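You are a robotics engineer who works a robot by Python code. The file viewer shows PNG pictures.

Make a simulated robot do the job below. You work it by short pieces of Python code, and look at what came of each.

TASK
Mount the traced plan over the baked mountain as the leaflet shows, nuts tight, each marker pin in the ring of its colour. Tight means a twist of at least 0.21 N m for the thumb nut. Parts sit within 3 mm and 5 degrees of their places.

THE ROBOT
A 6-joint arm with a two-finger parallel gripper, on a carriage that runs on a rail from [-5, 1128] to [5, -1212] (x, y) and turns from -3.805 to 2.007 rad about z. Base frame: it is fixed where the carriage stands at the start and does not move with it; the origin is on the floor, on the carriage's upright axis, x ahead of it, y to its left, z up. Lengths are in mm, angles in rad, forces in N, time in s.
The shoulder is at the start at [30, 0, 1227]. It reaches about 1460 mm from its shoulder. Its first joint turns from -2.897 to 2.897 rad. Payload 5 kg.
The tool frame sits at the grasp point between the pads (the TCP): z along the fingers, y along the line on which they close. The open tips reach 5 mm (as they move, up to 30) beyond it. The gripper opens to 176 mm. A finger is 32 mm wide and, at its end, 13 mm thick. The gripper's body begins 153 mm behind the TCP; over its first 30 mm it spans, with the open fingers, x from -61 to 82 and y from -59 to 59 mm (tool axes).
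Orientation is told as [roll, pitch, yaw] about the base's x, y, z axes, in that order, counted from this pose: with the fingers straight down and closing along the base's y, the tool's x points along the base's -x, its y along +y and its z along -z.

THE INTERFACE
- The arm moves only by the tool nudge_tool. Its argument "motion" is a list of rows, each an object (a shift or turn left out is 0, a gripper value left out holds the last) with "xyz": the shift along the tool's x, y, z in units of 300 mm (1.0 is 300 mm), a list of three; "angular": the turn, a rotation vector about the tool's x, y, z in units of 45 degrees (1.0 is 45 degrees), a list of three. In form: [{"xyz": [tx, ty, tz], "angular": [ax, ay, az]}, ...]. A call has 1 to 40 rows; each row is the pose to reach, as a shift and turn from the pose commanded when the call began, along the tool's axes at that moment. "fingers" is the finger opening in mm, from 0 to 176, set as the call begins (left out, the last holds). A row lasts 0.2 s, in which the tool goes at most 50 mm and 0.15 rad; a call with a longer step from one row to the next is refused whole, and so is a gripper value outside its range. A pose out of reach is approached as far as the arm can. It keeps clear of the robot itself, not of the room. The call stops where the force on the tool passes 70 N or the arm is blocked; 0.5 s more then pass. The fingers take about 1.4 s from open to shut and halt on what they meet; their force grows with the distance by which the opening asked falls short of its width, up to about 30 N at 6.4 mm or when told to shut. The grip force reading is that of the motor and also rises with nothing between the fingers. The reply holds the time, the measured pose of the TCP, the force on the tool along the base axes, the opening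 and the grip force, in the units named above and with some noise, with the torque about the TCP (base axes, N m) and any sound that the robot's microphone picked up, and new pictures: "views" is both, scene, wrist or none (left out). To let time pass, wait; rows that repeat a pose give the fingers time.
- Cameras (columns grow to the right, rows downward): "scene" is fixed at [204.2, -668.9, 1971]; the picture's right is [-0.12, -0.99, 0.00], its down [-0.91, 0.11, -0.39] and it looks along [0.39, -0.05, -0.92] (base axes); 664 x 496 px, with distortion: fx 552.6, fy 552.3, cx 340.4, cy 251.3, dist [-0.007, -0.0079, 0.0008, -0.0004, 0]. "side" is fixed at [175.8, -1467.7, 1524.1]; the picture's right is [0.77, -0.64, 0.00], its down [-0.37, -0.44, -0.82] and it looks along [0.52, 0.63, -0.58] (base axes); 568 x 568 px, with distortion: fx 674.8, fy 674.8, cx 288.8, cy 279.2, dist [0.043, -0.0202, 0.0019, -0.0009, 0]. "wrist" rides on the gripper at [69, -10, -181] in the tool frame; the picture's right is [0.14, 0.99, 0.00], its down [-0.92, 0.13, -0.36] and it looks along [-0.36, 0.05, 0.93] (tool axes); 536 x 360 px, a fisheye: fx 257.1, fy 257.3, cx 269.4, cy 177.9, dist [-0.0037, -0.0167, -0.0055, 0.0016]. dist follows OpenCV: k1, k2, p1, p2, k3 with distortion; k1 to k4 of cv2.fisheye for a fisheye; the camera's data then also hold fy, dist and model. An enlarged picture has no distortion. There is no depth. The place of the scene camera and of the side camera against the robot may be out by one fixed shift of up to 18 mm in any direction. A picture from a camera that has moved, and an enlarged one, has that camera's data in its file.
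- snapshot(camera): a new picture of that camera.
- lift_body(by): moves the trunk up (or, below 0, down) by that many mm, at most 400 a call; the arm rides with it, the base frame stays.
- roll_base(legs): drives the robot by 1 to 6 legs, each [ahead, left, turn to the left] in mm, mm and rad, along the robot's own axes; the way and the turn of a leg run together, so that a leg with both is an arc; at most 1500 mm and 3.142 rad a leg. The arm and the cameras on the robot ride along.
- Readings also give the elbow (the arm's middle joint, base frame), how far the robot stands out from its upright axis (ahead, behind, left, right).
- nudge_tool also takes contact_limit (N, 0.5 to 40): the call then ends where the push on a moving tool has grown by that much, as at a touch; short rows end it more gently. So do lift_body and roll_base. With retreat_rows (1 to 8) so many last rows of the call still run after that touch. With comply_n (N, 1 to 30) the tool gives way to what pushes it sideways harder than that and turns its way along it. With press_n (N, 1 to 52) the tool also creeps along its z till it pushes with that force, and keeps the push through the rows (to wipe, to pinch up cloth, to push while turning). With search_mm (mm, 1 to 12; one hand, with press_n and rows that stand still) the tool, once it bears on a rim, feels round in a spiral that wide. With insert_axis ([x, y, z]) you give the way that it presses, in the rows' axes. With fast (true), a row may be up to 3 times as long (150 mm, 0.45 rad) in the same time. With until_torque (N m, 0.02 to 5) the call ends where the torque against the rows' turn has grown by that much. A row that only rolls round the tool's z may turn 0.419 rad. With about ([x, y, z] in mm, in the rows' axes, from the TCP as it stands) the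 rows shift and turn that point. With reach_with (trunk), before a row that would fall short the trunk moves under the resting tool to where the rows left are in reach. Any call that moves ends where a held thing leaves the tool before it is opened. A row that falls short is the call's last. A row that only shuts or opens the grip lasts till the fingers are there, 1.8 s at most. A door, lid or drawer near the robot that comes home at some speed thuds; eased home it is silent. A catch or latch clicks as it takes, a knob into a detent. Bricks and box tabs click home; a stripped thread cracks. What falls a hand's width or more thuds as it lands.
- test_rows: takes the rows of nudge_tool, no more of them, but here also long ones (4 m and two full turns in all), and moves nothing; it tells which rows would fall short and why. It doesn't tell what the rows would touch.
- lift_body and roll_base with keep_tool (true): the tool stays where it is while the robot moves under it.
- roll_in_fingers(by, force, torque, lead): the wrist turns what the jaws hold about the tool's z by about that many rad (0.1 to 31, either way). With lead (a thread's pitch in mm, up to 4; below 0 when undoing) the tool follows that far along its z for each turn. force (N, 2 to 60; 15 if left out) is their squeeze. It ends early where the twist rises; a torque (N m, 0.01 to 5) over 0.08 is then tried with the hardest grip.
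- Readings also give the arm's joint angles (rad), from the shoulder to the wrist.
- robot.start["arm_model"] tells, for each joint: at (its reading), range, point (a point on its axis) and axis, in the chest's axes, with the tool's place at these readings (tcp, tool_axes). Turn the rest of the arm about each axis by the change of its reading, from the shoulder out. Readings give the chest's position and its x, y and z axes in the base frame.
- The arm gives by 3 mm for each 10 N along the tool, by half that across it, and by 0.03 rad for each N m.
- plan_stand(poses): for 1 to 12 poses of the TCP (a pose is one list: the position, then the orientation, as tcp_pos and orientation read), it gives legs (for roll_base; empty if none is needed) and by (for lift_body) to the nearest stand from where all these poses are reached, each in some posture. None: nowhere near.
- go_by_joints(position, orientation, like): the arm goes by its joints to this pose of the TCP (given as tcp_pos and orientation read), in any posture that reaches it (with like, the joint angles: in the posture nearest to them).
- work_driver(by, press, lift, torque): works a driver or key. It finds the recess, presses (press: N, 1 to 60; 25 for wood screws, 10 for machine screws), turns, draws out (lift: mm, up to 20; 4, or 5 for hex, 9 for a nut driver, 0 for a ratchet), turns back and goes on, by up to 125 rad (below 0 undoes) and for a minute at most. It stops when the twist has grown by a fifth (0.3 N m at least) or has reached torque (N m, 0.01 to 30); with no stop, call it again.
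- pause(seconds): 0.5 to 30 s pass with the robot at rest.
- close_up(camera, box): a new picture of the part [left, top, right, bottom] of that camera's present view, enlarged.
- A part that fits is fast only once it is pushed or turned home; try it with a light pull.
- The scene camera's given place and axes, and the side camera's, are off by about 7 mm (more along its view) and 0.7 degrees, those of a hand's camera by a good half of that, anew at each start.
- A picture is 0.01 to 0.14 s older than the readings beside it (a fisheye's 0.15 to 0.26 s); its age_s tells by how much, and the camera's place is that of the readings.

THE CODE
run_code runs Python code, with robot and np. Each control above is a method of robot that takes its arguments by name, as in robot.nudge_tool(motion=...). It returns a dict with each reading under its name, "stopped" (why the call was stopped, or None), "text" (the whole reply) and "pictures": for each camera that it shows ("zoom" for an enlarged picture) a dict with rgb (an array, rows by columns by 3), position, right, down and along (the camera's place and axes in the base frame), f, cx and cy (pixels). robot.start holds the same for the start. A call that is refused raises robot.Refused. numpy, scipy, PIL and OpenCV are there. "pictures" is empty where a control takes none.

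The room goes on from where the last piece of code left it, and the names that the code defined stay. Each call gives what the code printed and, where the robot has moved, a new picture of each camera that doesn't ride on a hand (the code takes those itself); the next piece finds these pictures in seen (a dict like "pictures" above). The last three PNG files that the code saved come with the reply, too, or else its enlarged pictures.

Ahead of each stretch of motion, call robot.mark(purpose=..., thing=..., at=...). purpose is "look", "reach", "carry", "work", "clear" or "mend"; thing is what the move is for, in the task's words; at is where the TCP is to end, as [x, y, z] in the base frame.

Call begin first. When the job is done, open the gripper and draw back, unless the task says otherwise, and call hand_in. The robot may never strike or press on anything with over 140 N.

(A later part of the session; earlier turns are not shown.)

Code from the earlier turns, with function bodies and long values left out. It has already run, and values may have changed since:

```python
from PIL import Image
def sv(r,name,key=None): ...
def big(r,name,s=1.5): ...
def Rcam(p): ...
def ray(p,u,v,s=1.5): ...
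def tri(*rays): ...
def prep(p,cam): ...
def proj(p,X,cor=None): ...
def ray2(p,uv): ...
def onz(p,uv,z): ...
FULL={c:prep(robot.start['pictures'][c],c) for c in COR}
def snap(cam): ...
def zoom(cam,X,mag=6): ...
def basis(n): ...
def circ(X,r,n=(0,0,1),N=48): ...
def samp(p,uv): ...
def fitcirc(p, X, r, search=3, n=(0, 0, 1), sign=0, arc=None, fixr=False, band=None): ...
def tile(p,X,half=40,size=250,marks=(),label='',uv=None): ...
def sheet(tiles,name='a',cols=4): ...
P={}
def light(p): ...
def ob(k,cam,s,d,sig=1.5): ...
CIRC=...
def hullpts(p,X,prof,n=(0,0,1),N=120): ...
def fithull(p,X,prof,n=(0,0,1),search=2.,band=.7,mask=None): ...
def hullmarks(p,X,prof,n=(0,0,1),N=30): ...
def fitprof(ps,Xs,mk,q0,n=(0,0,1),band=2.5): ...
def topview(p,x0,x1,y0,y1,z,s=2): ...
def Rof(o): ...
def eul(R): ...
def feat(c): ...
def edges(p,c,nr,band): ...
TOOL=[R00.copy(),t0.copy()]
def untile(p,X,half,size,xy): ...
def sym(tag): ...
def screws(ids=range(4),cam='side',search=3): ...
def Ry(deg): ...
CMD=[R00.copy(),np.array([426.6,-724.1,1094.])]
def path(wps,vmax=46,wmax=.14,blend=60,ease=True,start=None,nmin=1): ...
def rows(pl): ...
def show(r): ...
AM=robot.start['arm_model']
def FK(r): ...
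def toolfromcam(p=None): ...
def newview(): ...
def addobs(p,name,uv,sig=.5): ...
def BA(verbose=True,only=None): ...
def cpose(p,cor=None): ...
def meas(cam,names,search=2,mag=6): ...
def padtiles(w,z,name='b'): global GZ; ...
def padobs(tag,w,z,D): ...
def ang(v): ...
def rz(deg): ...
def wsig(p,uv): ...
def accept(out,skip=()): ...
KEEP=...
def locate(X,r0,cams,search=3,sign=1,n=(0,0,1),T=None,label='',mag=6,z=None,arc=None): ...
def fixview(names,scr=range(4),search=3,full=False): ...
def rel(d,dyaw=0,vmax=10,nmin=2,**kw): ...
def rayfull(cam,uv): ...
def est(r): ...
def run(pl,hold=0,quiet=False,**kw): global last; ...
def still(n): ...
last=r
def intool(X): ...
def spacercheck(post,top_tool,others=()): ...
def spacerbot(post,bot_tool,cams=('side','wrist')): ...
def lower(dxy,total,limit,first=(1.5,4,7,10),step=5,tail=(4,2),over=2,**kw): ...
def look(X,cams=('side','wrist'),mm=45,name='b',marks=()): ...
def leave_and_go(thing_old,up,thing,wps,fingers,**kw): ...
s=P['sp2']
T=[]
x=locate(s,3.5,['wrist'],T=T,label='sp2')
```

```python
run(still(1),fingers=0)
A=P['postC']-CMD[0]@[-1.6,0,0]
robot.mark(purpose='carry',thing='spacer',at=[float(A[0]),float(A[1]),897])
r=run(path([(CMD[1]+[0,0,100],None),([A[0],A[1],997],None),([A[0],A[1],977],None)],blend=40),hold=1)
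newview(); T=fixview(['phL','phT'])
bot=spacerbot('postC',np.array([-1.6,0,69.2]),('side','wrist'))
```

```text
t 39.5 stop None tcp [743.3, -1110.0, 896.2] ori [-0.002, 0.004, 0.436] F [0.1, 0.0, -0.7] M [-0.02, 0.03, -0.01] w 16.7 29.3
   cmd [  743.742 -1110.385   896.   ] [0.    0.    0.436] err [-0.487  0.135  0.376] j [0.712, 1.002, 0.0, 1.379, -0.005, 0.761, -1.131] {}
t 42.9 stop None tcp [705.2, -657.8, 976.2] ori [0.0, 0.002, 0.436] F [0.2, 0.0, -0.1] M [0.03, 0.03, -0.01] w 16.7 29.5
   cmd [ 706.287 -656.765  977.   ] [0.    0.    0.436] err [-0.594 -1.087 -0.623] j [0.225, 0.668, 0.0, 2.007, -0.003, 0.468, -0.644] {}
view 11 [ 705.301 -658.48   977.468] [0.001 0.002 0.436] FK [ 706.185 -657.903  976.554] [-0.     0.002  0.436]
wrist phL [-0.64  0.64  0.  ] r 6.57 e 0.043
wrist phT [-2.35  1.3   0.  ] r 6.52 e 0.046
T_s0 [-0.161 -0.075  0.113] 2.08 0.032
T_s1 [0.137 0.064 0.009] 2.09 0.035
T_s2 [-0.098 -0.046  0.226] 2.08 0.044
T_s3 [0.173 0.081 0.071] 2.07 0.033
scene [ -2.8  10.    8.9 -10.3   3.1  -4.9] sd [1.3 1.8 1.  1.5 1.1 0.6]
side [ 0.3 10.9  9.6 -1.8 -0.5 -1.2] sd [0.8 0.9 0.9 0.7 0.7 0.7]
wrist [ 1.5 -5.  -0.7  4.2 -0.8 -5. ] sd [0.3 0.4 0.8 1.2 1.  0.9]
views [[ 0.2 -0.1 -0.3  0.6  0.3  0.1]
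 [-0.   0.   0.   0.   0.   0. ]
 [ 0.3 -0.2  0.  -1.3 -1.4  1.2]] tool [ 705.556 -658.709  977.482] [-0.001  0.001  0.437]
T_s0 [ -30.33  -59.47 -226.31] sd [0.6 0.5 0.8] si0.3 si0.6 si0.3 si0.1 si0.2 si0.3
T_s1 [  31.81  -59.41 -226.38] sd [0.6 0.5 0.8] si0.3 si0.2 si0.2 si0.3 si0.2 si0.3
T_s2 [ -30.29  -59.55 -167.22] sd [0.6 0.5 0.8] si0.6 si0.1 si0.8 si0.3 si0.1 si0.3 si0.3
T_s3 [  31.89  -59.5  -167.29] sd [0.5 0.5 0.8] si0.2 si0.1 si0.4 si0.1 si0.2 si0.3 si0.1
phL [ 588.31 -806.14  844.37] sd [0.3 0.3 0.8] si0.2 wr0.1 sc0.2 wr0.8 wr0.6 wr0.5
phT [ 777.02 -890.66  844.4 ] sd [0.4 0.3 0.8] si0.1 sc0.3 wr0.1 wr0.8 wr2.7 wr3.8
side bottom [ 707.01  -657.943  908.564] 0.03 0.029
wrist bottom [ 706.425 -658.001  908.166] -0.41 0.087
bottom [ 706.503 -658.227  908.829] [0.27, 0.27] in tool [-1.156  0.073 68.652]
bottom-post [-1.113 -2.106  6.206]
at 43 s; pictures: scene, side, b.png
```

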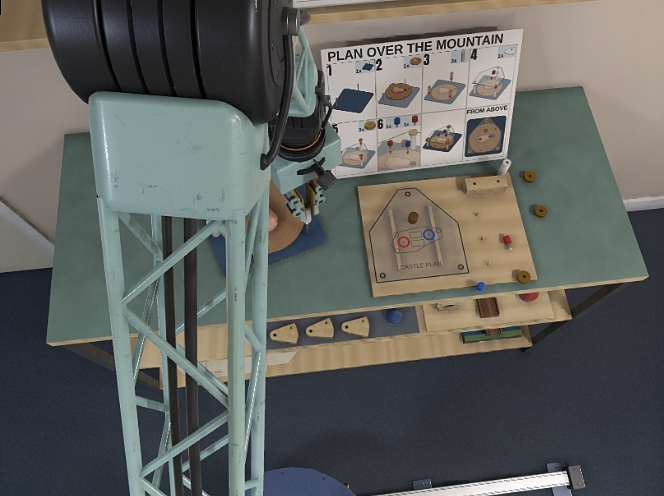

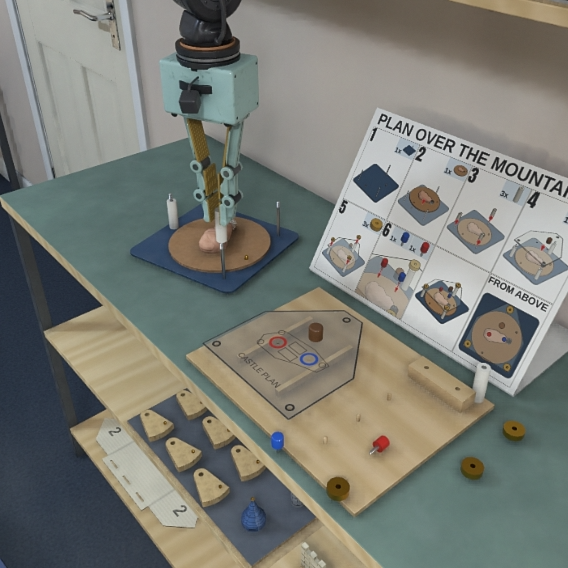

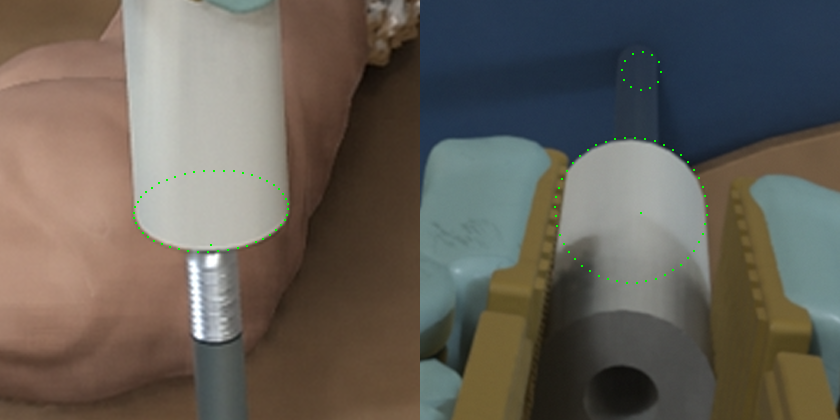

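```python
r=lower([.9,1.6],80.5,6,first=(1.5,4,7,10)); look(P['postC']-[0,0,35],mm=60)
```

```text
stopped in row 15: the force on the tool changed by as much as was asked; the commanded pose now lies on the row's line, as far along as the tool got
t 46.3 stop stopped in row 15: the force on the tool changed by as much as was asked; the commanded pose now lies on the row's line, as far along as the tool got tcp [706.1, -656.0, 925.4] ori [0.0, 0.006, 0.436] F [-1.2, -0.2, -1.0] M [-0.02, 0.02, -0.05] w 16.7 29.6
   cmd [ 707.187 -655.165  925.987] [0.    0.    0.436] err [-0.315 -1.078  0.   ] j [0.222, 0.738, 0.0, 2.014, -0.009, 0.391, -0.635] {}
at 46 s; pictures: scene, side, b.png
```

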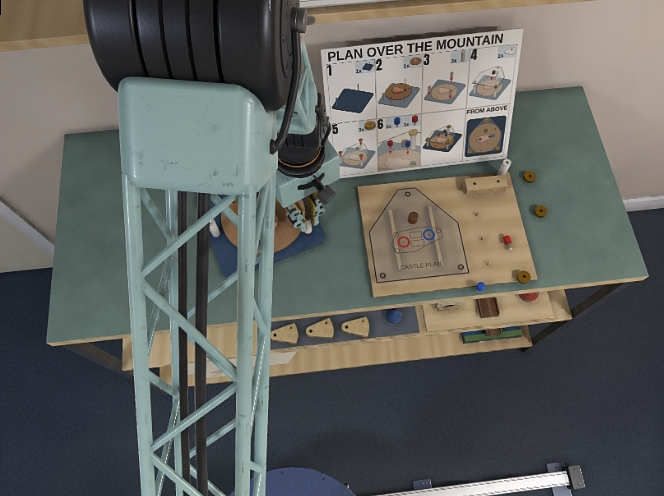

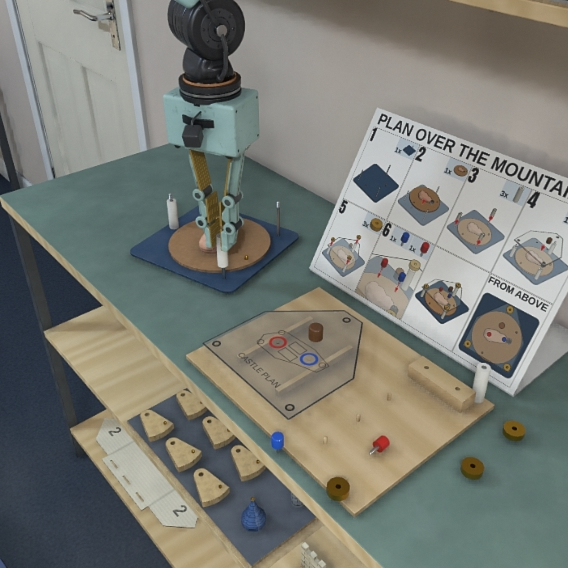

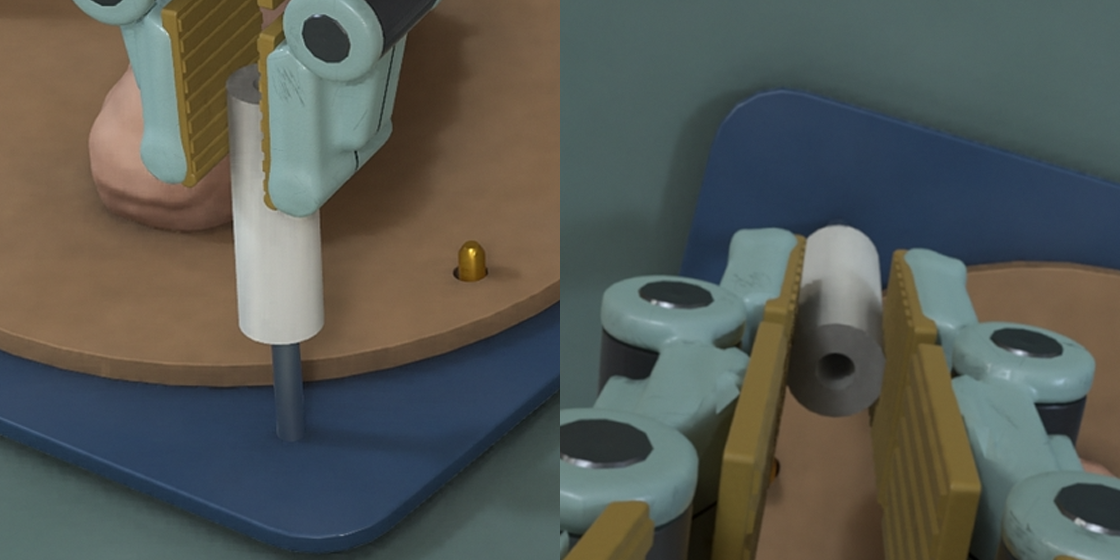

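```python
r=lower([-.5,0],29,12,first=(3,),over=1); look(P['postC']-[0,0,35],mm=60)
o3,T3=meas('side',['postB','postA'])
```

```text
t 48.5 stop None tcp [706.7, -656.3, 895.9] ori [-0.002, 0.004, 0.436] F [-3.3, -4.3, 2.2] M [-0.04, 0.04, 0.0] w 16.7 29.4
   cmd [ 706.687 -655.165  895.987] [0.    0.    0.436] err [-0.286 -1.302  0.43 ] j [0.222, 0.78, 0.0, 2.018, -0.012, 0.346, -0.632] {}
side postB [ 0.24 -0.06  0.19] r -0.09 e 0.026
side postA [ 0.04 -0.    0.03] r -0.09 e 0.028
at 48 s; pictures: scene, side, b.png
```

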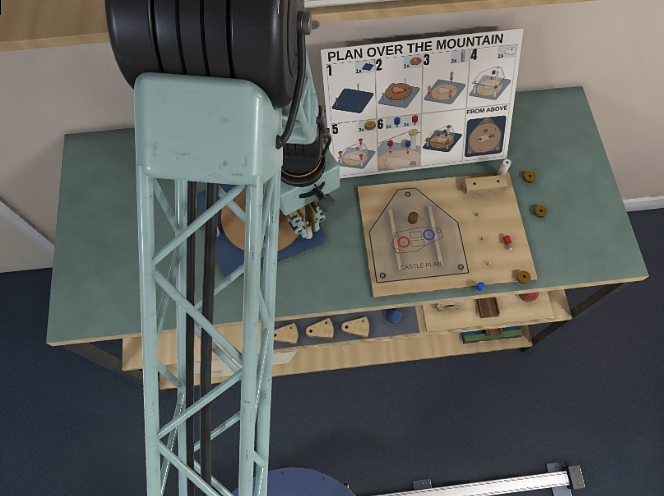

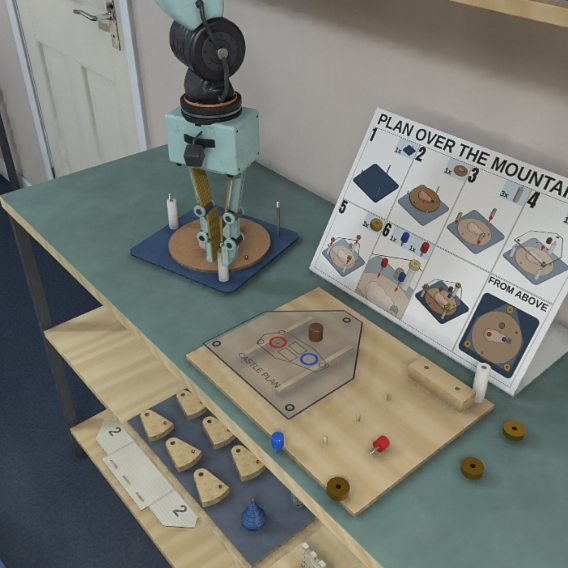

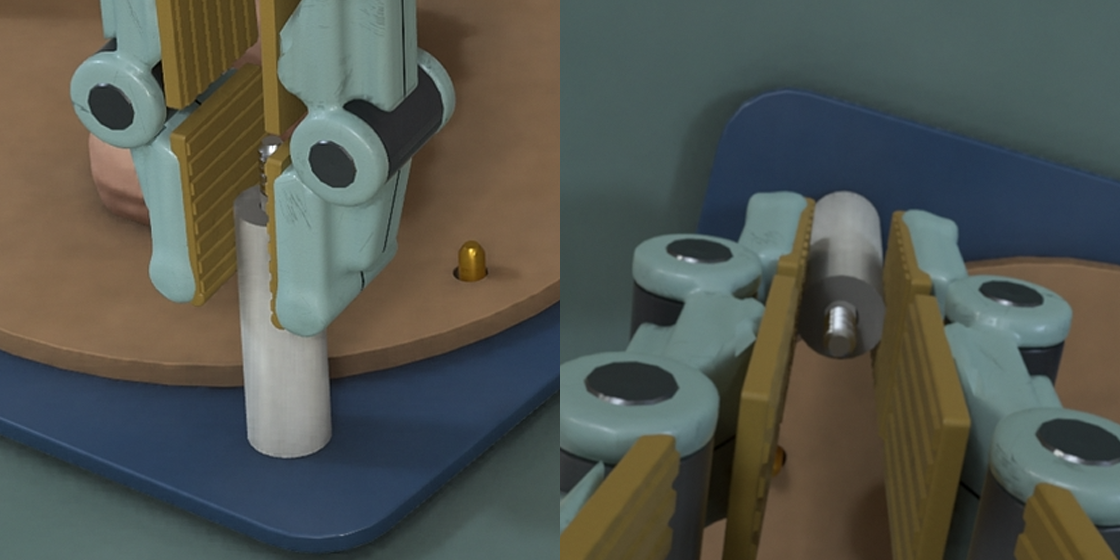

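```python
L1=np.linalg.norm(np.array(AM['point'][3])-AM['point'][1]); L2=np.linalg.norm(np.array(AM['point'][5])-AM['point'][3])
def shoulder(r=None):
    r=r or last; return np.array(r['chest position'])+np.array(r['chest axes'])[0]*30
def armpts(R,t,S):
    W=t-333*R[:,2]; v=W-S; d=np.linalg.norm(v); u=v/d; h=np.array([v[0],v[1],0]); h/=np.linalg.norm(h); side=np.cross([0,0,1],h); up=np.cross(u,side)
    a=(L1**2-L2**2+d*d)/(2*d); E=S+a*u+np.sqrt(max(L1**2-a*a,0))*up
    return W,E,side,d
def dshelf(X):
    X=np.atleast_2d(X); return np.hypot(np.clip(832-X[:,0],0,None),np.clip(1324-X[:,2],0,None))
def clear(R,t,S=None):
    S=shoulder() if S is None else S; W,E,side,d=armpts(R,t,S); u=(E-W)/L2
    s=np.linspace(0,L2,60); c1=(dshelf(W+np.outer(s,u))-np.interp(s,[0,250,L2],[40,55,75])).min()
    ax=np.cross(u,R[:,2]); ax/=np.linalg.norm(ax); c2=min(dshelf(circ(W+k*ax,43,ax)).min() for k in(-42,42))
    return round(min(c1,c2),1)
def pclear(pl,S=None): return min(clear(R,t,S) for R,t in pl)
def Rl(yaw,lean): return Rof([0,-np.radians(lean),np.radians(yaw)])
R3=Rl(20,25); s=P['sp1']; g=s-[0,0,10]-17*R3[:,2]
robot.mark(purpose='clear',thing='spacer',at=[707,-656,896])
run(still(1),fingers=38)
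pl=path([([707,-656,965],None),(g+[-25,0,65],R3),(g,None)],blend=30); print(pclear(pl),clear(R3,P['postB']+[0,0,20+58]+(g-s)),robot.test_rows(motion=rows(pl))['text'])
robot.mark(purpose='reach',thing='spacer',at=[float(v) for v in g])
r=run(pl,hold=1)
newview(); T=[]; x=locate(s,3.5,['wrist'],T=T,label='sp1'); print(intool(x) if x is not None else None,R3.T@(s-g))
look(s)
```

```text
t 50.1 stop None tcp [706.7, -656.5, 895.9] ori [-0.002, 0.002, 0.436] F [-0.7, -0.1, 0.1] M [0.0, 0.01, -0.01] w 38.0 0.0
   cmd [ 706.687 -655.165  895.987] [0.    0.    0.436] err [-0.247 -1.417  0.231] j [0.223, 0.78, 0.0, 2.019, -0.007, 0.344, -0.639] {}
78.0 48.9 every row is in reach
t 53.9 stop None tcp [802.4, -1121.5, 894.0] ori [0.002, -0.43, 0.349] F [-0.5, -0.7, 0.0] M [0.03, 0.01, -0.01] w 38.0 0.1
   cmd [  803.978 -1120.537   892.066] [ 0.    -0.436  0.349] err [-1.394 -0.595  1.239] j [0.812, 1.025, 0.0, 1.417, 0.698, 0.635, -1.703] {}
view 12 [  802.67  -1120.      895.017] [ 0.002 -0.432  0.35 ] FK [  802.767 -1120.764   892.609] [ 0.002 -0.431  0.348]
   sp1 wrist [  812.8  -1115.4    886.66] r 3.57 e 0.008
[-6.576  0.819 12.236] [-4.226 -0.     7.937]
at 54 s; pictures: scene, side, b.png
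```

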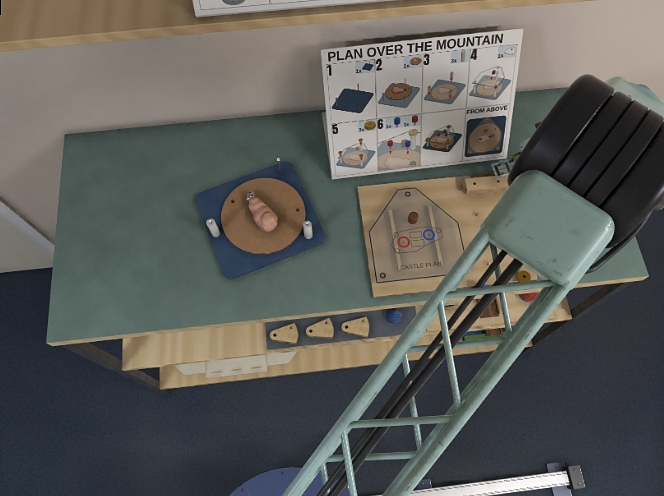

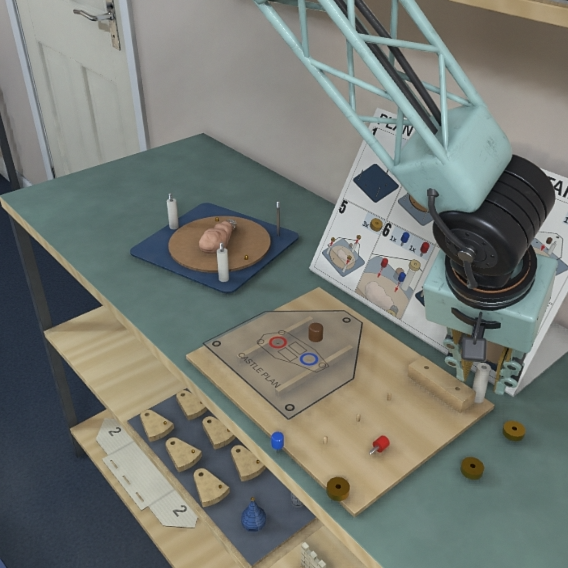

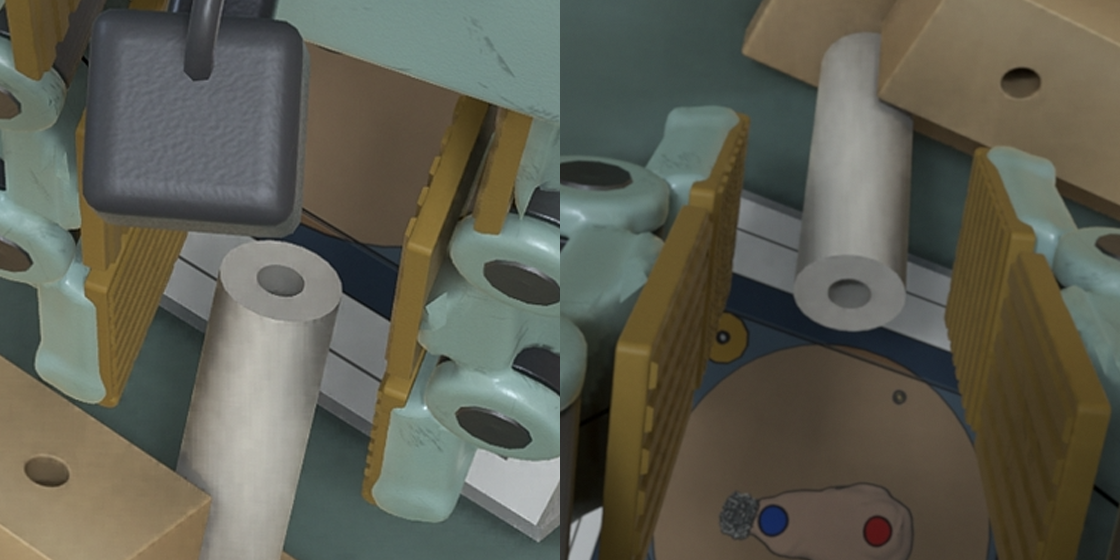

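```python
T=fixview(['sp1','h2','h1'],scr=[],search=5)
bt=intool(P['sp1']-[0,0,58]); print(bt); bt[1]=0
run(still(1),fingers=0)
A=P['postB']+[0,0,6]-R3@bt
robot.mark(purpose='carry',thing='spacer',at=[float(A[0]),float(A[1]),float(A[2]-81)])
pl=path([(CMD[1]+[0,0,100],None),(A+[0,0,18],None),(A,None)],blend=40); print(pclear(pl))
r=run(pl,hold=1)
newview(); T=fixview(['postB','pegB','pegA'],search=4); sheet(T,'a',6)
bot=spacerbot('postB',bt,('side','wrist'))
```

```text
wrist sp1 [2.07 2.68 0.  ] r 3.57 e 0.009
wrist h2 [1.32 2.71 0.  ] r 3.38 e 0.036
wrist h1 [1.36 3.5  0.  ] r 3.36 e 0.041
scene [ -2.9   9.8   9.1 -10.2   3.3  -5.3] sd [1.3 1.8 1.  1.5 1.  0.6]
side [-0.   9.7 10.5 -2.  -0.5 -2. ] sd [0.8 0.9 0.9 0.7 0.7 0.6]
wrist [ 1.7 -4.9 -1.3  4.2 -1.6 -5.6] sd [0.3 0.4 0.7 1.2 1.  0.8]
views [[-0.   0.  -0.   0.  -0.   0. ]
 [ 0.2 -0.1  0.2 -1.3 -1.2  1.1]
 [ 0.  -1.  -1.  -0.7 -0.2 -0. ]] tool [  802.689 -1121.024   894.065] [ 0.001 -0.432  0.35 ]
T_s0 [ -30.29  -59.04 -226.72] sd [0.6 0.5 0.7] si0.2 si0.6 si0.3 si0.1 si0.2 si0.3
T_s1 [  31.77  -59.   -226.77] sd [0.6 0.5 0.7] si0.2 si0.1 si0.2 si0.3 si0.2 si0.3
T_s2 [ -30.27  -59.15 -167.68] sd [0.6 0.5 0.7] si0.5 si0.1 si0.8 si0.3 si0.1 si0.3 si0.3
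T_s3 [  31.83  -59.13 -167.73] sd [0.5 0.5 0.7] si0.2 si0.1 si0.4 si0.1 si0.1 si0.3 si0.2
h1 [  783.96 -1045.66   851.95] sd [0.4 0.4 0.8] si0.2 sc0.3 wr0.1 wr0.8 wr0.6
h2 [  784.2  -1100.62   851.97] sd [0.5 0.4 0.8] si0.2 sc0.2 wr0.3 wr0.1
sp1 [  810.47 -1117.42   888.17] sd [0.5 0.4 0.8] si0.2 sc0.2 wr0.3
[18.98   0.629 61.61 ]
t 54.7 stop None tcp [802.4, -1121.6, 893.9] ori [0.001, -0.431, 0.348] F [1.0, -0.5, 0.0] M [0.03, 0.01, -0.01] w 18.2 29.3
   cmd [  803.978 -1120.537   892.066] [ 0.    -0.436  0.349] err [-1.357 -0.857  1.179] j [0.812, 1.025, 0.0, 1.417, 0.698, 0.634, -1.703] {}
50.6
t 58.6 stop None tcp [861.5, -608.7, 971.9] ori [0.002, -0.433, 0.347] F [-0.3, 0.6, 0.3] M [0.05, -0.02, -0.01] w 18.2 29.5
   cmd [ 861.893 -609.473  973.417] [ 0.    -0.436  0.349] err [-0.458  1.227 -1.527] j [0.216, 0.735, 0.0, 1.96, 1.257, 0.234, -1.756] {}
view 13 [ 860.783 -608.471  974.587] [ 0.001 -0.433  0.35 ] FK [ 861.368 -607.791  971.879] [ 0.003 -0.432  0.347]
wrist postB [-0.39 -0.22 -0.33] r -0.07 e 0.035
wrist pegB [-1.99 -0.6  -0.35] r 0.45 e 0.103
wrist pegA [-1.64  0.38 -0.22] r 0.17 e 0.124
T_s0 [ 0.731  0.268 -0.658] 2.08 0.053
T_s1 [ 0.655  0.24  -0.67 ] 2.08 0.047
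T_s2 [ 0.678  0.249 -0.571] 2.09 0.047
T_s3 [ 0.733  0.269 -0.681] 2.1 0.04
scene [-3.  10.4  9.8 -9.9  3.3 -5.5] sd [1.3 1.8 0.9 1.5 1.  0.5]
side [-0.1 10.2 10.9 -1.9 -0.4 -2.2] sd [0.8 0.9 0.9 0.7 0.7 0.6]
wrist [ 1.8 -5.2 -0.7  3.6 -1.9 -5.7] sd [0.3 0.4 0.6 1.1 1.  0.8]
views [[ 0.1 -0.1  0.2 -1.5 -1.   1.1]
 [-0.2 -1.  -1.  -0.7 -0.1  0.1]
 [ 0.7  0.2 -0.4  0.5 -1.5 -0.3]] tool [ 861.511 -608.246  974.209] [ 0.001 -0.435  0.35 ]
T_s0 [ -30.06  -59.12 -226.26] sd [0.5 0.5 0.7] si0.3 si0.6 si0.3 si0.1 si0.2 si0.3 si0.2
T_s1 [  31.95  -59.05 -226.28] sd [0.5 0.5 0.7] si0.2 si0.1 si0.2 si0.3 si0.2 si0.3 si0.0
T_s2 [ -30.07  -59.21 -167.23] sd [0.5 0.4 0.7] si0.5 si0.2 si0.8 si0.3 si0.1 si0.4 si0.3 si0.2
T_s3 [  32.01  -59.19 -167.26] sd [0.4 0.4 0.7] si0.3 si0.0 si0.4 si0.1 si0.1 si0.3 si0.2 si0.1
pegA [ 807.05 -492.75  841.98] sd [0.4 0.4 0.7] si0.8 sc0.2 wr0.1 sc0.3 wr2.0 wr1.7
pegB [ 769.63 -638.29  841.99] sd [0.4 0.3 0.7] si0.7 wr0.5 sc1.0 wr0.6 wr3.7
postB [ 870.24 -606.45  903.08] sd [0.4 0.3 0.7] si0.9 sc0.9 wr1.2 sc0.3 wr1.2 wr1.2
side bottom [ 869.18  -605.652  909.089] 0.09 0.028
wrist bottom [ 869.259 -605.037  910.077] 0.05 0.031
bottom [ 870.326 -604.455  908.297] [0.17, 0.17] in tool [19.07   0.474 63.817]
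bottom-post [0.083 1.994 5.221]
at 59 s; pictures: scene, side, a.png, b.png
```

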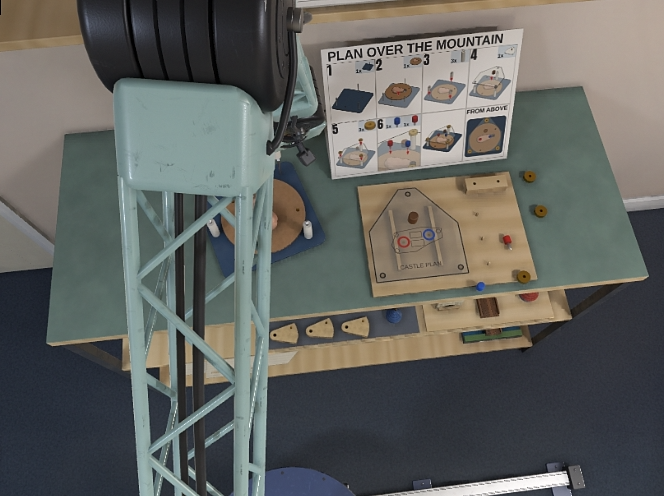

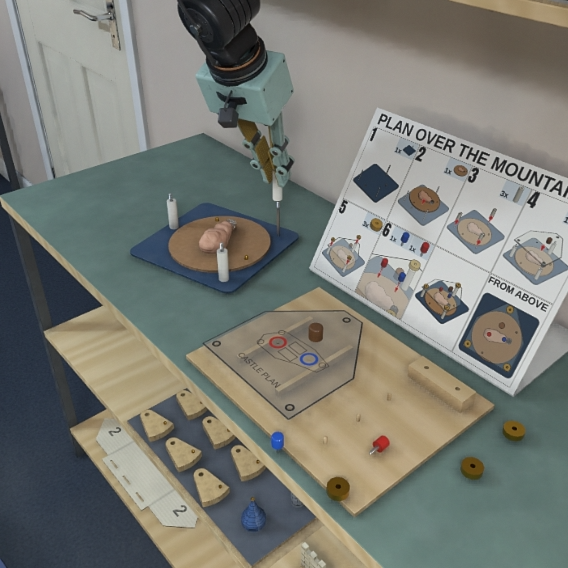

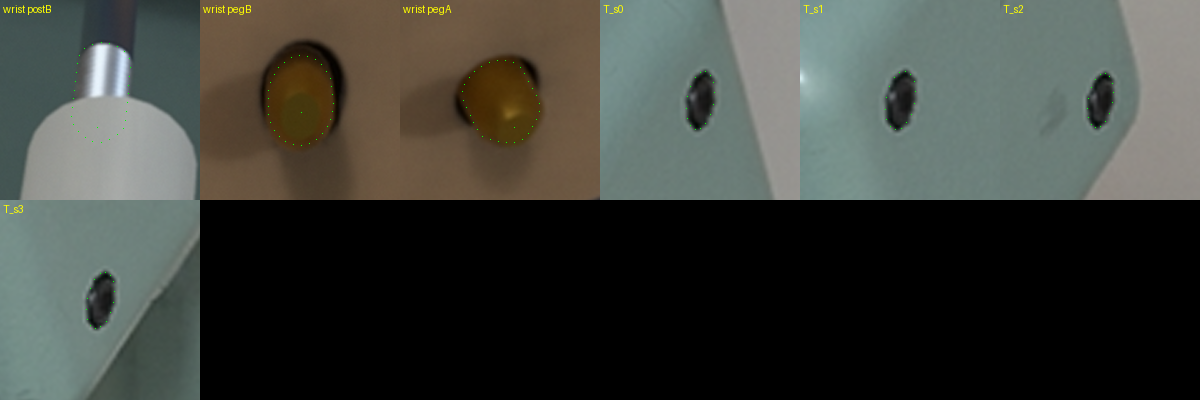

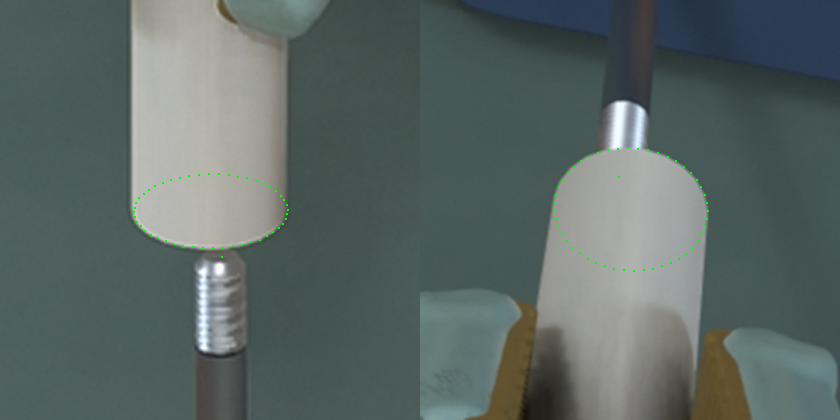

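```python
r=lower([-.1,-1.8],79.5,10,first=(1.5,3.5,6,9),over=1); look(P['postB']-[0,0,35],mm=60)
o3,T3=meas('side',['postC','postA'])
T=[]
for c in['side','scene']:
    p=KEEP[c,'knob']; T.append(tile(p,[712,-890,857],30*p['f']/np.linalg.norm(P['phT']-p['t0']),400))
sheet(T,'a')
```

```text
t 63.1 stop None tcp [860.1, -609.0, 892.4] ori [0.002, -0.433, 0.35] F [-1.2, 7.4, 2.6] M [0.09, 0.03, 0.06] w 18.2 29.4
   cmd [ 861.793 -611.273  892.917] [ 0.    -0.436  0.349] err [-1.061  1.675 -0.396] j [0.22, 0.846, 0.0, 1.96, 1.726, 0.227, -2.244] {}
side postC [ 0.05 -0.03  0.01] r -0.03 e 0.071
side postA [0.03 0.   0.03] r -0.09 e 0.031
at 63 s; pictures: scene, side, b.png, a.png
```

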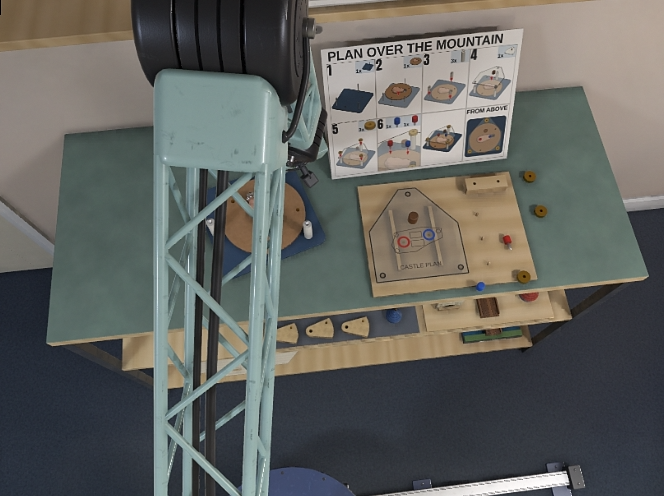

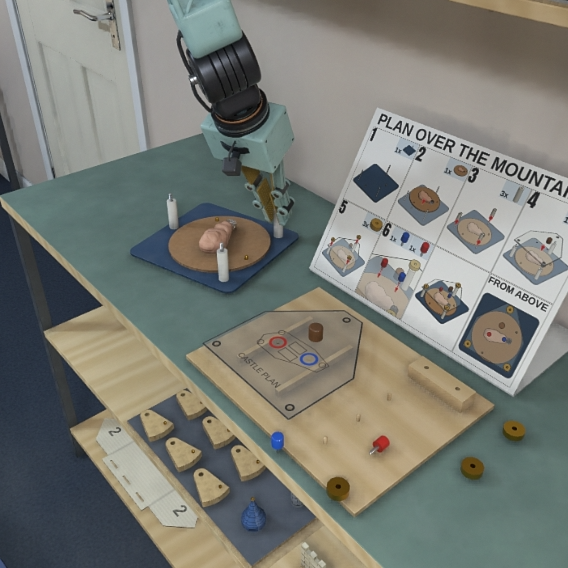

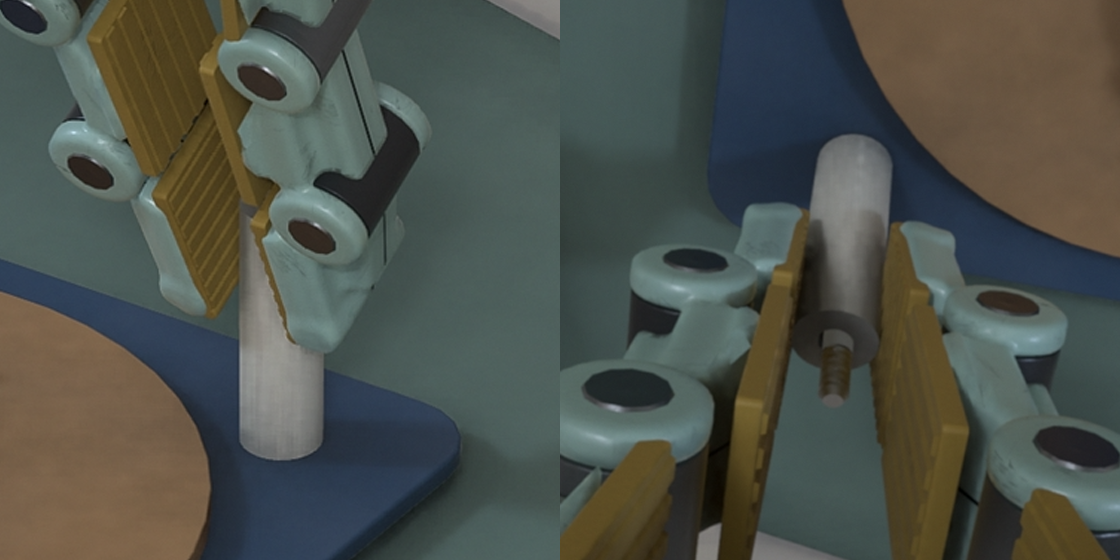

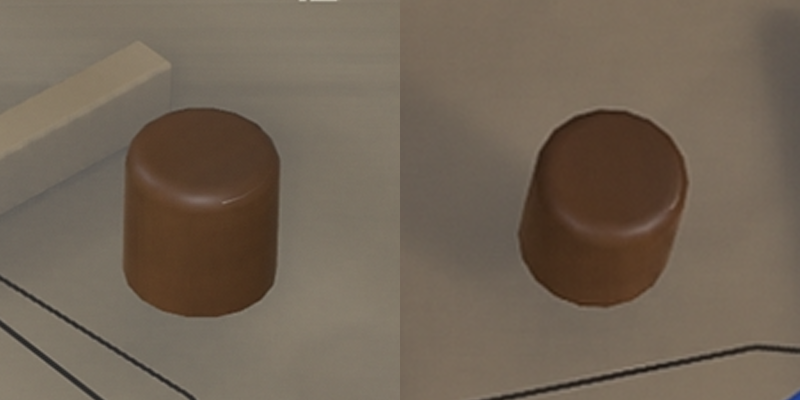

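```python
zp=P['phT'][2]
KN=[(9.5,0),(11,-1.8),(11,-22)]
rs=[]
for c in['side','scene']:
    p=KEEP[c,'knob']; uv,X,dil,e=fithull(p,[712,-890,zp+22],KN,search=4); rs.append(ray2(p,uv)); print(dil,e)
kn,e=tri(*rs); print(kn,e,zp)
print(fitprof([KEEP[c,'knob'] for c in['side','scene']],[kn,kn],lambda q:[(q[0],0),(q[1],-q[2]),(q[1],-q[3])],np.array([9.5,11,1.8,22]),band=4))
def rigid2(A,B):
    A=np.array(A)[:,:2];B=np.array(B)[:,:2];a=A-A.mean(0);b=B-B.mean(0)
    th=np.degrees(np.arctan2((a[:,0]*b[:,1]-a[:,1]*b[:,0]).sum(),(a*b).sum())); R=rz(th)[:2,:2]
    return th,(lambda X:R@(np.array(X)[:2]-A.mean(0))+B.mean(0)),b-a@R.T
PH=['phT','phR','phL']; PO=['postA','postB','postC']
th,f2,e=rigid2([P[n] for n in PH],[P[n] for n in PO]); print(th,e,f2(kn),f2(P['ringR']),f2(P['ringB']))
g=np.array([kn[0],kn[1],zp+2+29.3])
robot.mark(purpose='clear',thing='spacer',at=[862,-611,893])
run(still(1),fingers=42)
pl=path([([835,-620,960],None),(g+[0,0,70],Ry(-90)),(g,None)],blend=30); print(len(pl),pclear(pl),robot.test_rows(motion=rows(pl))['text'])
assert pclear(pl)>15
robot.mark(purpose='reach',thing='traced plan',at=[float(v) for v in g])
r=run(pl,hold=1)
newview(); T=fixview(['phT','phR','phL'],scr=[],search=4); sheet(T,'a'); print(intool(kn))
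look(kn)
```

```text
-0.2221147428338675 0.04946745022548793
-0.2808336785594384 0.046487028948356234
[ 711.631 -890.561  866.924] [0.08, 0.08] 845.2299172774856
[ 9.921 10.809  1.605 21.12   0.19   1.981 -0.205  0.865]
106.76005189952217 [[-0.015 -0.101]
 [ 0.046  0.011]
 [-0.031  0.09 ]] [ 752.906 -513.634] [ 740.928 -570.467] [ 793.288 -542.974]
t 64.8 stop None tcp [860.0, -608.7, 892.4] ori [-0.001, -0.432, 0.346] F [0.0, -0.4, 0.8] M [-0.03, -0.04, -0.01] w 41.9 0.1
   cmd [ 861.793 -611.273  892.917] [ 0.    -0.436  0.349] err [-0.523  2.496 -0.119] j [0.216, 0.845, 0.0, 1.96, 1.737, 0.223, -2.25] {}
20 72.2 every row is in reach
t 69.4 stop None tcp [711.4, -889.4, 876.4] ori [0.003, 0.0, -1.571] F [0.2, -0.5, 0.1] M [0.01, 0.03, -0.01] w 41.9 0.0
   cmd [ 711.631 -890.561  876.53 ] [ 0.     0.    -1.571] err [0.446 0.224 0.569] j [0.522, 0.871, 0.0, 1.806, 0.002, 0.461, 1.063] {}
view 14 [ 711.42  -891.196  877.949] [ 0.003 -0.002 -1.57 ] FK [ 712.753 -891.273  877.797] [ 0.004 -0.001 -1.572]
wrist phT [ 0.47 -0.66  0.  ] r 6.66 e 0.030
wrist phR [-0.28 -0.81  0.  ] r 6.62 e 0.042
wrist phL [-0.17 -0.14  0.  ] r 6.62 e 0.043
scene [-3.2 10.5  9.8 -9.8  3.5 -5.5] sd [1.3 1.7 0.8 1.4 1.  0.5]
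side [-0.1 10.  10.7 -2.1 -0.4 -2.3] sd [0.7 0.8 0.8 0.6 0.7 0.6]
wrist [ 1.8 -5.2 -0.6  3.6 -2.  -5.9] sd [0.3 0.4 0.6 1.1 0.9 0.7]
views [[-0.1 -1.  -0.8 -0.6 -0.1  0.1]
 [ 0.7  0.2 -0.3  0.4 -1.5 -0.3]
 [-0.1  0.2 -0.5  0.1 -0.1  0.5]] tool [ 711.314 -891.011  877.445] [ 0.003 -0.002 -1.57 ]
T_s0 [ -30.1   -59.12 -226.26] sd [0.5 0.5 0.6] si0.3 si0.6 si0.3 si0.1 si0.2 si0.3 si0.2
T_s1 [  31.92  -59.05 -226.28] sd [0.5 0.4 0.6] si0.2 si0.1 si0.2 si0.3 si0.2 si0.3 si0.0
T_s2 [ -30.11  -59.22 -167.22] sd [0.5 0.4 0.6] si0.5 si0.1 si0.8 si0.3 si0.1 si0.4 si0.3 si0.2
T_s3 [  31.98  -59.2  -167.26] sd [0.4 0.4 0.6] si0.3 si0.1 si0.4 si0.1 si0.1 si0.3 si0.2 si0.1
phL [ 588.31 -806.08  845.25] sd [0.2 0.2 0.6] si0.5 wr0.2 sc0.2 wr1.4 wr0.8 wr0.8 wr0.4
phR [ 588.93 -976.22  845.34] sd [0.3 0.3 0.6] si0.1 sc0.2 wr0.3 wr0.2
phT [ 776.85 -890.41  845.34] sd [0.3 0.2 0.6] si0.1 sc0.2 wr0.1 wr0.8 wr3.3 wr3.9 wr0.4
[ 0.466  0.283 10.521]
at 69 s; pictures: scene, side, a.png, b.png
```

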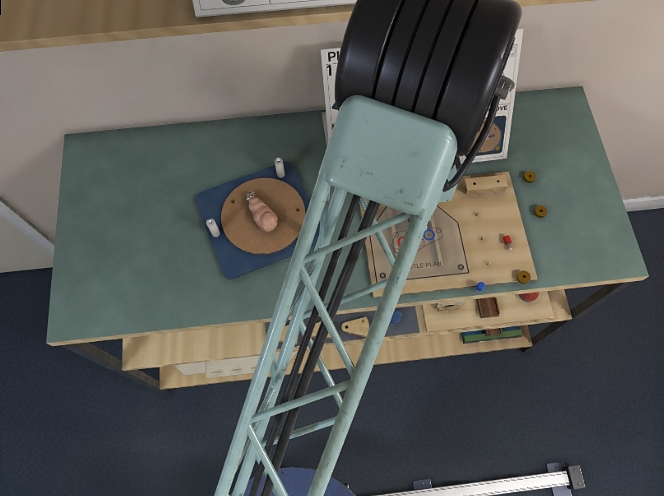

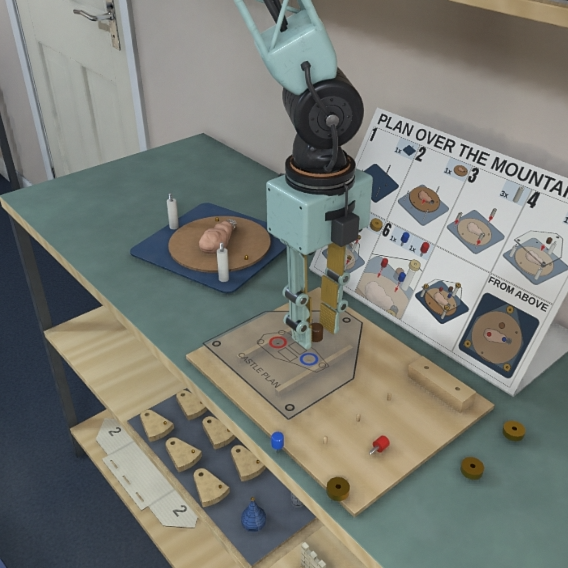

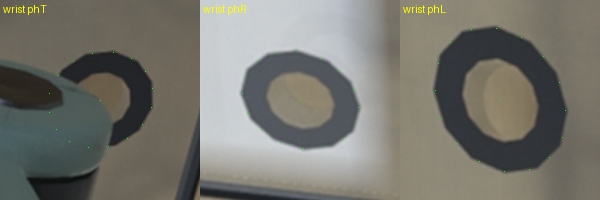

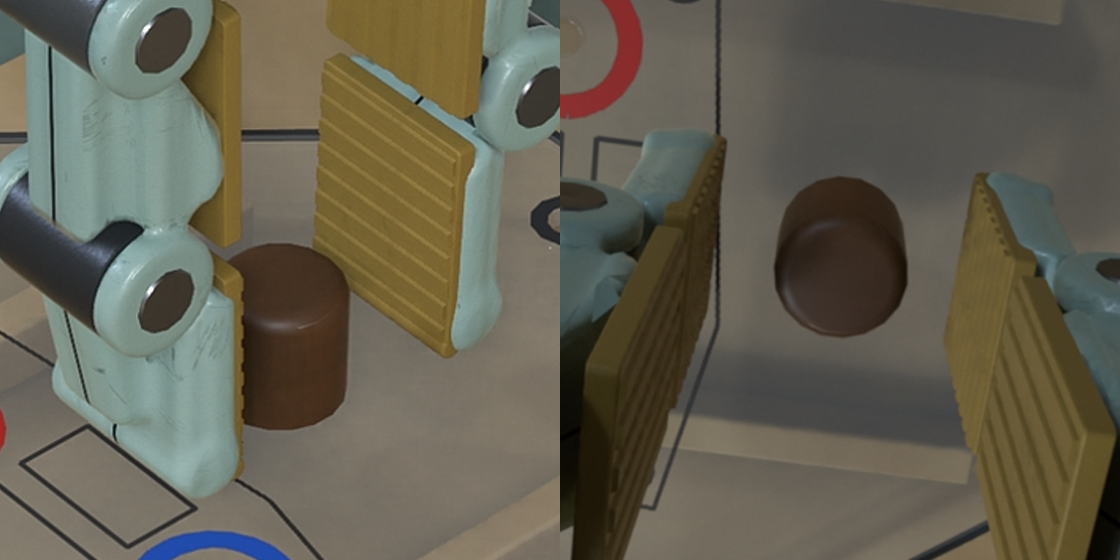

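```python
PT={n:intool(P[n]) for n in PH+['ringR','ringB']}
run(still(1),fingers=0)
th,f2,e=rigid2([P[n] for n in PH],[P[n] for n in PO]); tg=f2(TOOL[1])
robot.mark(purpose='carry',thing='traced plan',at=[float(tg[0]),float(tg[1]),921])
pl=path([(CMD[1]+[0,0,75],None),([725,-790,970],Ry(-90+th*.25)),([tg[0],tg[1],970],Ry(-90+th)),([tg[0],tg[1],953],None)],blend=30,vmax=36,wmax=.13); print(len(pl),pclear(pl)); assert pclear(pl)>15
r=run(pl,hold=1)
newview(); Image.fromarray(FULL['wrist']['rgb']).resize((1072,720),Image.LANCZOS).save('b.png')
T=fixview(PO,search=3)
H={}
for n in PT: H[n]=locate(TOOL[0]@PT[n]+TOOL[1],CIRC[n][0],['side','wrist'],T=T,label=n,search=9)
sheet(T,'a',6)
for n,m in zip(PH,PO):
    if H[n] is not None: print(n,H[n]-P[m])
```

```text
t 70.2 stop None tcp [711.3, -889.4, 876.3] ori [0.003, 0.0, -1.571] F [0.3, 0.2, -0.1] M [0.01, 0.0, 0.04] w 21.6 29.8
   cmd [ 711.631 -890.561  876.53 ] [ 0.     0.    -1.571] err [ 0.362  0.945 -0.205] j [0.52, 0.873, 0.0, 1.806, 0.0, 0.461, 1.065] {}
20 40.1
t 74.6 stop None tcp [751.1, -512.8, 953.1] ori [0.005, 0.001, 0.293] F [0.0, 0.1, -1.9] M [0.08, 0.02, -0.01] w 21.6 29.6
   cmd [ 751.793 -514.419  953.   ] [0.    0.    0.293] err [-0.638  0.851 -0.287] j [0.017, 0.726, 0.0, 1.941, 0.005, 0.478, -0.3] {}
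view 15 [ 750.006 -513.22   953.232] [0.005 0.002 0.294] FK [ 751.211 -514.335  952.325] [0.003 0.003 0.293]
wrist postA [-1.36  0.17 -0.23] r -0.21 e 0.082
wrist postB [-1.52  0.84 -1.45] r -0.17 e 0.110
wrist postC [-1.71  1.22 -0.76] r -0.02 e 0.084
T_s0 [ 2.289  0.695 -0.345] 2.08 0.041
T_s1 [ 2.204  0.67  -0.406] 2.1 0.031
T_s2 [ 2.372  0.721 -0.46 ] 2.08 0.039
T_s3 [ 2.219  0.675 -0.471] 2.08 0.035
scene [-3.2 10.4  9.7 -9.9  3.5 -5.8] sd [1.3 1.7 0.8 1.4 1.  0.5]
side [-0.1  9.8 10.8 -2.2 -0.5 -2.5] sd [0.7 0.8 0.8 0.6 0.7 0.6]
wrist [ 1.8 -5.2 -0.8  3.8 -2.1 -6.2] sd [0.3 0.4 0.6 1.1 0.9 0.7]
views [[ 0.6  0.3 -0.3  0.4 -1.3 -0.3]
 [-0.2  0.2 -0.6  0.1 -0.1  0.4]
 [ 1.2 -0.7  0.2  0.5 -0.4  0.4]] tool [ 751.197 -513.899  953.479] [0.005 0.001 0.295]
T_s0 [ -30.08  -59.07 -226.24] sd [0.5 0.5 0.6] si0.3 si0.6 si0.2 si0.1 si0.2 si0.3 si0.1 si0.1
T_s1 [  31.93  -59.02 -226.27] sd [0.5 0.4 0.6] si0.3 si0.1 si0.1 si0.4 si0.2 si0.3 si0.0 si0.2
T_s2 [ -30.1   -59.17 -167.21] sd [0.5 0.4 0.6] si0.1 si0.8 si0.3 si0.2 si0.4 si0.3 si0.2 si0.3
T_s3 [  32.    -59.18 -167.25] sd [0.4 0.4 0.6] si0.1 si0.4 si0.0 si0.1 si0.3 si0.2 si0.1 si0.1
postA [ 733.68 -451.57  903.06] sd [0.3 0.3 0.6] si0.6 wr0.5 wr0.7 sc0.9 wr1.5 wr1.8 wr2.0
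postB [ 870.08 -606.41  903.06] sd [0.4 0.3 0.6] si1.1 sc0.6 wr0.9 sc0.1 wr1.6 wr1.6 wr3.8
postC [ 707.38 -656.    903.07] sd [0.3 0.3 0.6] si0.4 wr0.6 sc0.4 wr2.2 wr0.7 wr1.0 wr3.9
   phT side [ 730.45 -454.08  921.48] r 6.58 e 0.052
   phT wrist [ 731.24 -452.03  921.48] r 6.62 e 0.062
phT [ 731.71 -451.46  920.  ] [0.15, 0.15]
   phR side [ 866.81 -608.67  920.96] r 6.60 e 0.050
   phR wrist [ 867.76 -607.02  920.96] r 6.59 e 0.058
phR [ 868.2  -607.19  920.08] [0.24, 0.24]
   phL side [ 704.37 -658.39  921.32] r 6.61 e 0.059
   phL wrist [ 705.07 -657.05  921.32] r 6.61 e 0.063
phL [ 705.08 -657.4   920.6 ] [0.06, 0.06]
   ringR side [ 737.85 -572.64  921.38] r 13.45 e 0.044
   ringR wrist [ 738.54 -571.36  921.38] r 13.51 e 0.036
ringR [ 738.69 -571.43  920.58] [0.06, 0.06]
   ringB side [ 790.02 -545.19  921.28] r 13.41 e 0.058
   ringB wrist [ 787.07 -550.92  921.28] r 13.22 e 0.400
phT [-1.974  0.11  16.948]
phR [-1.887 -0.781 17.028]
phL [-2.291 -1.4   17.524]
at 75 s; pictures: scene, side, b.png, a.png
```

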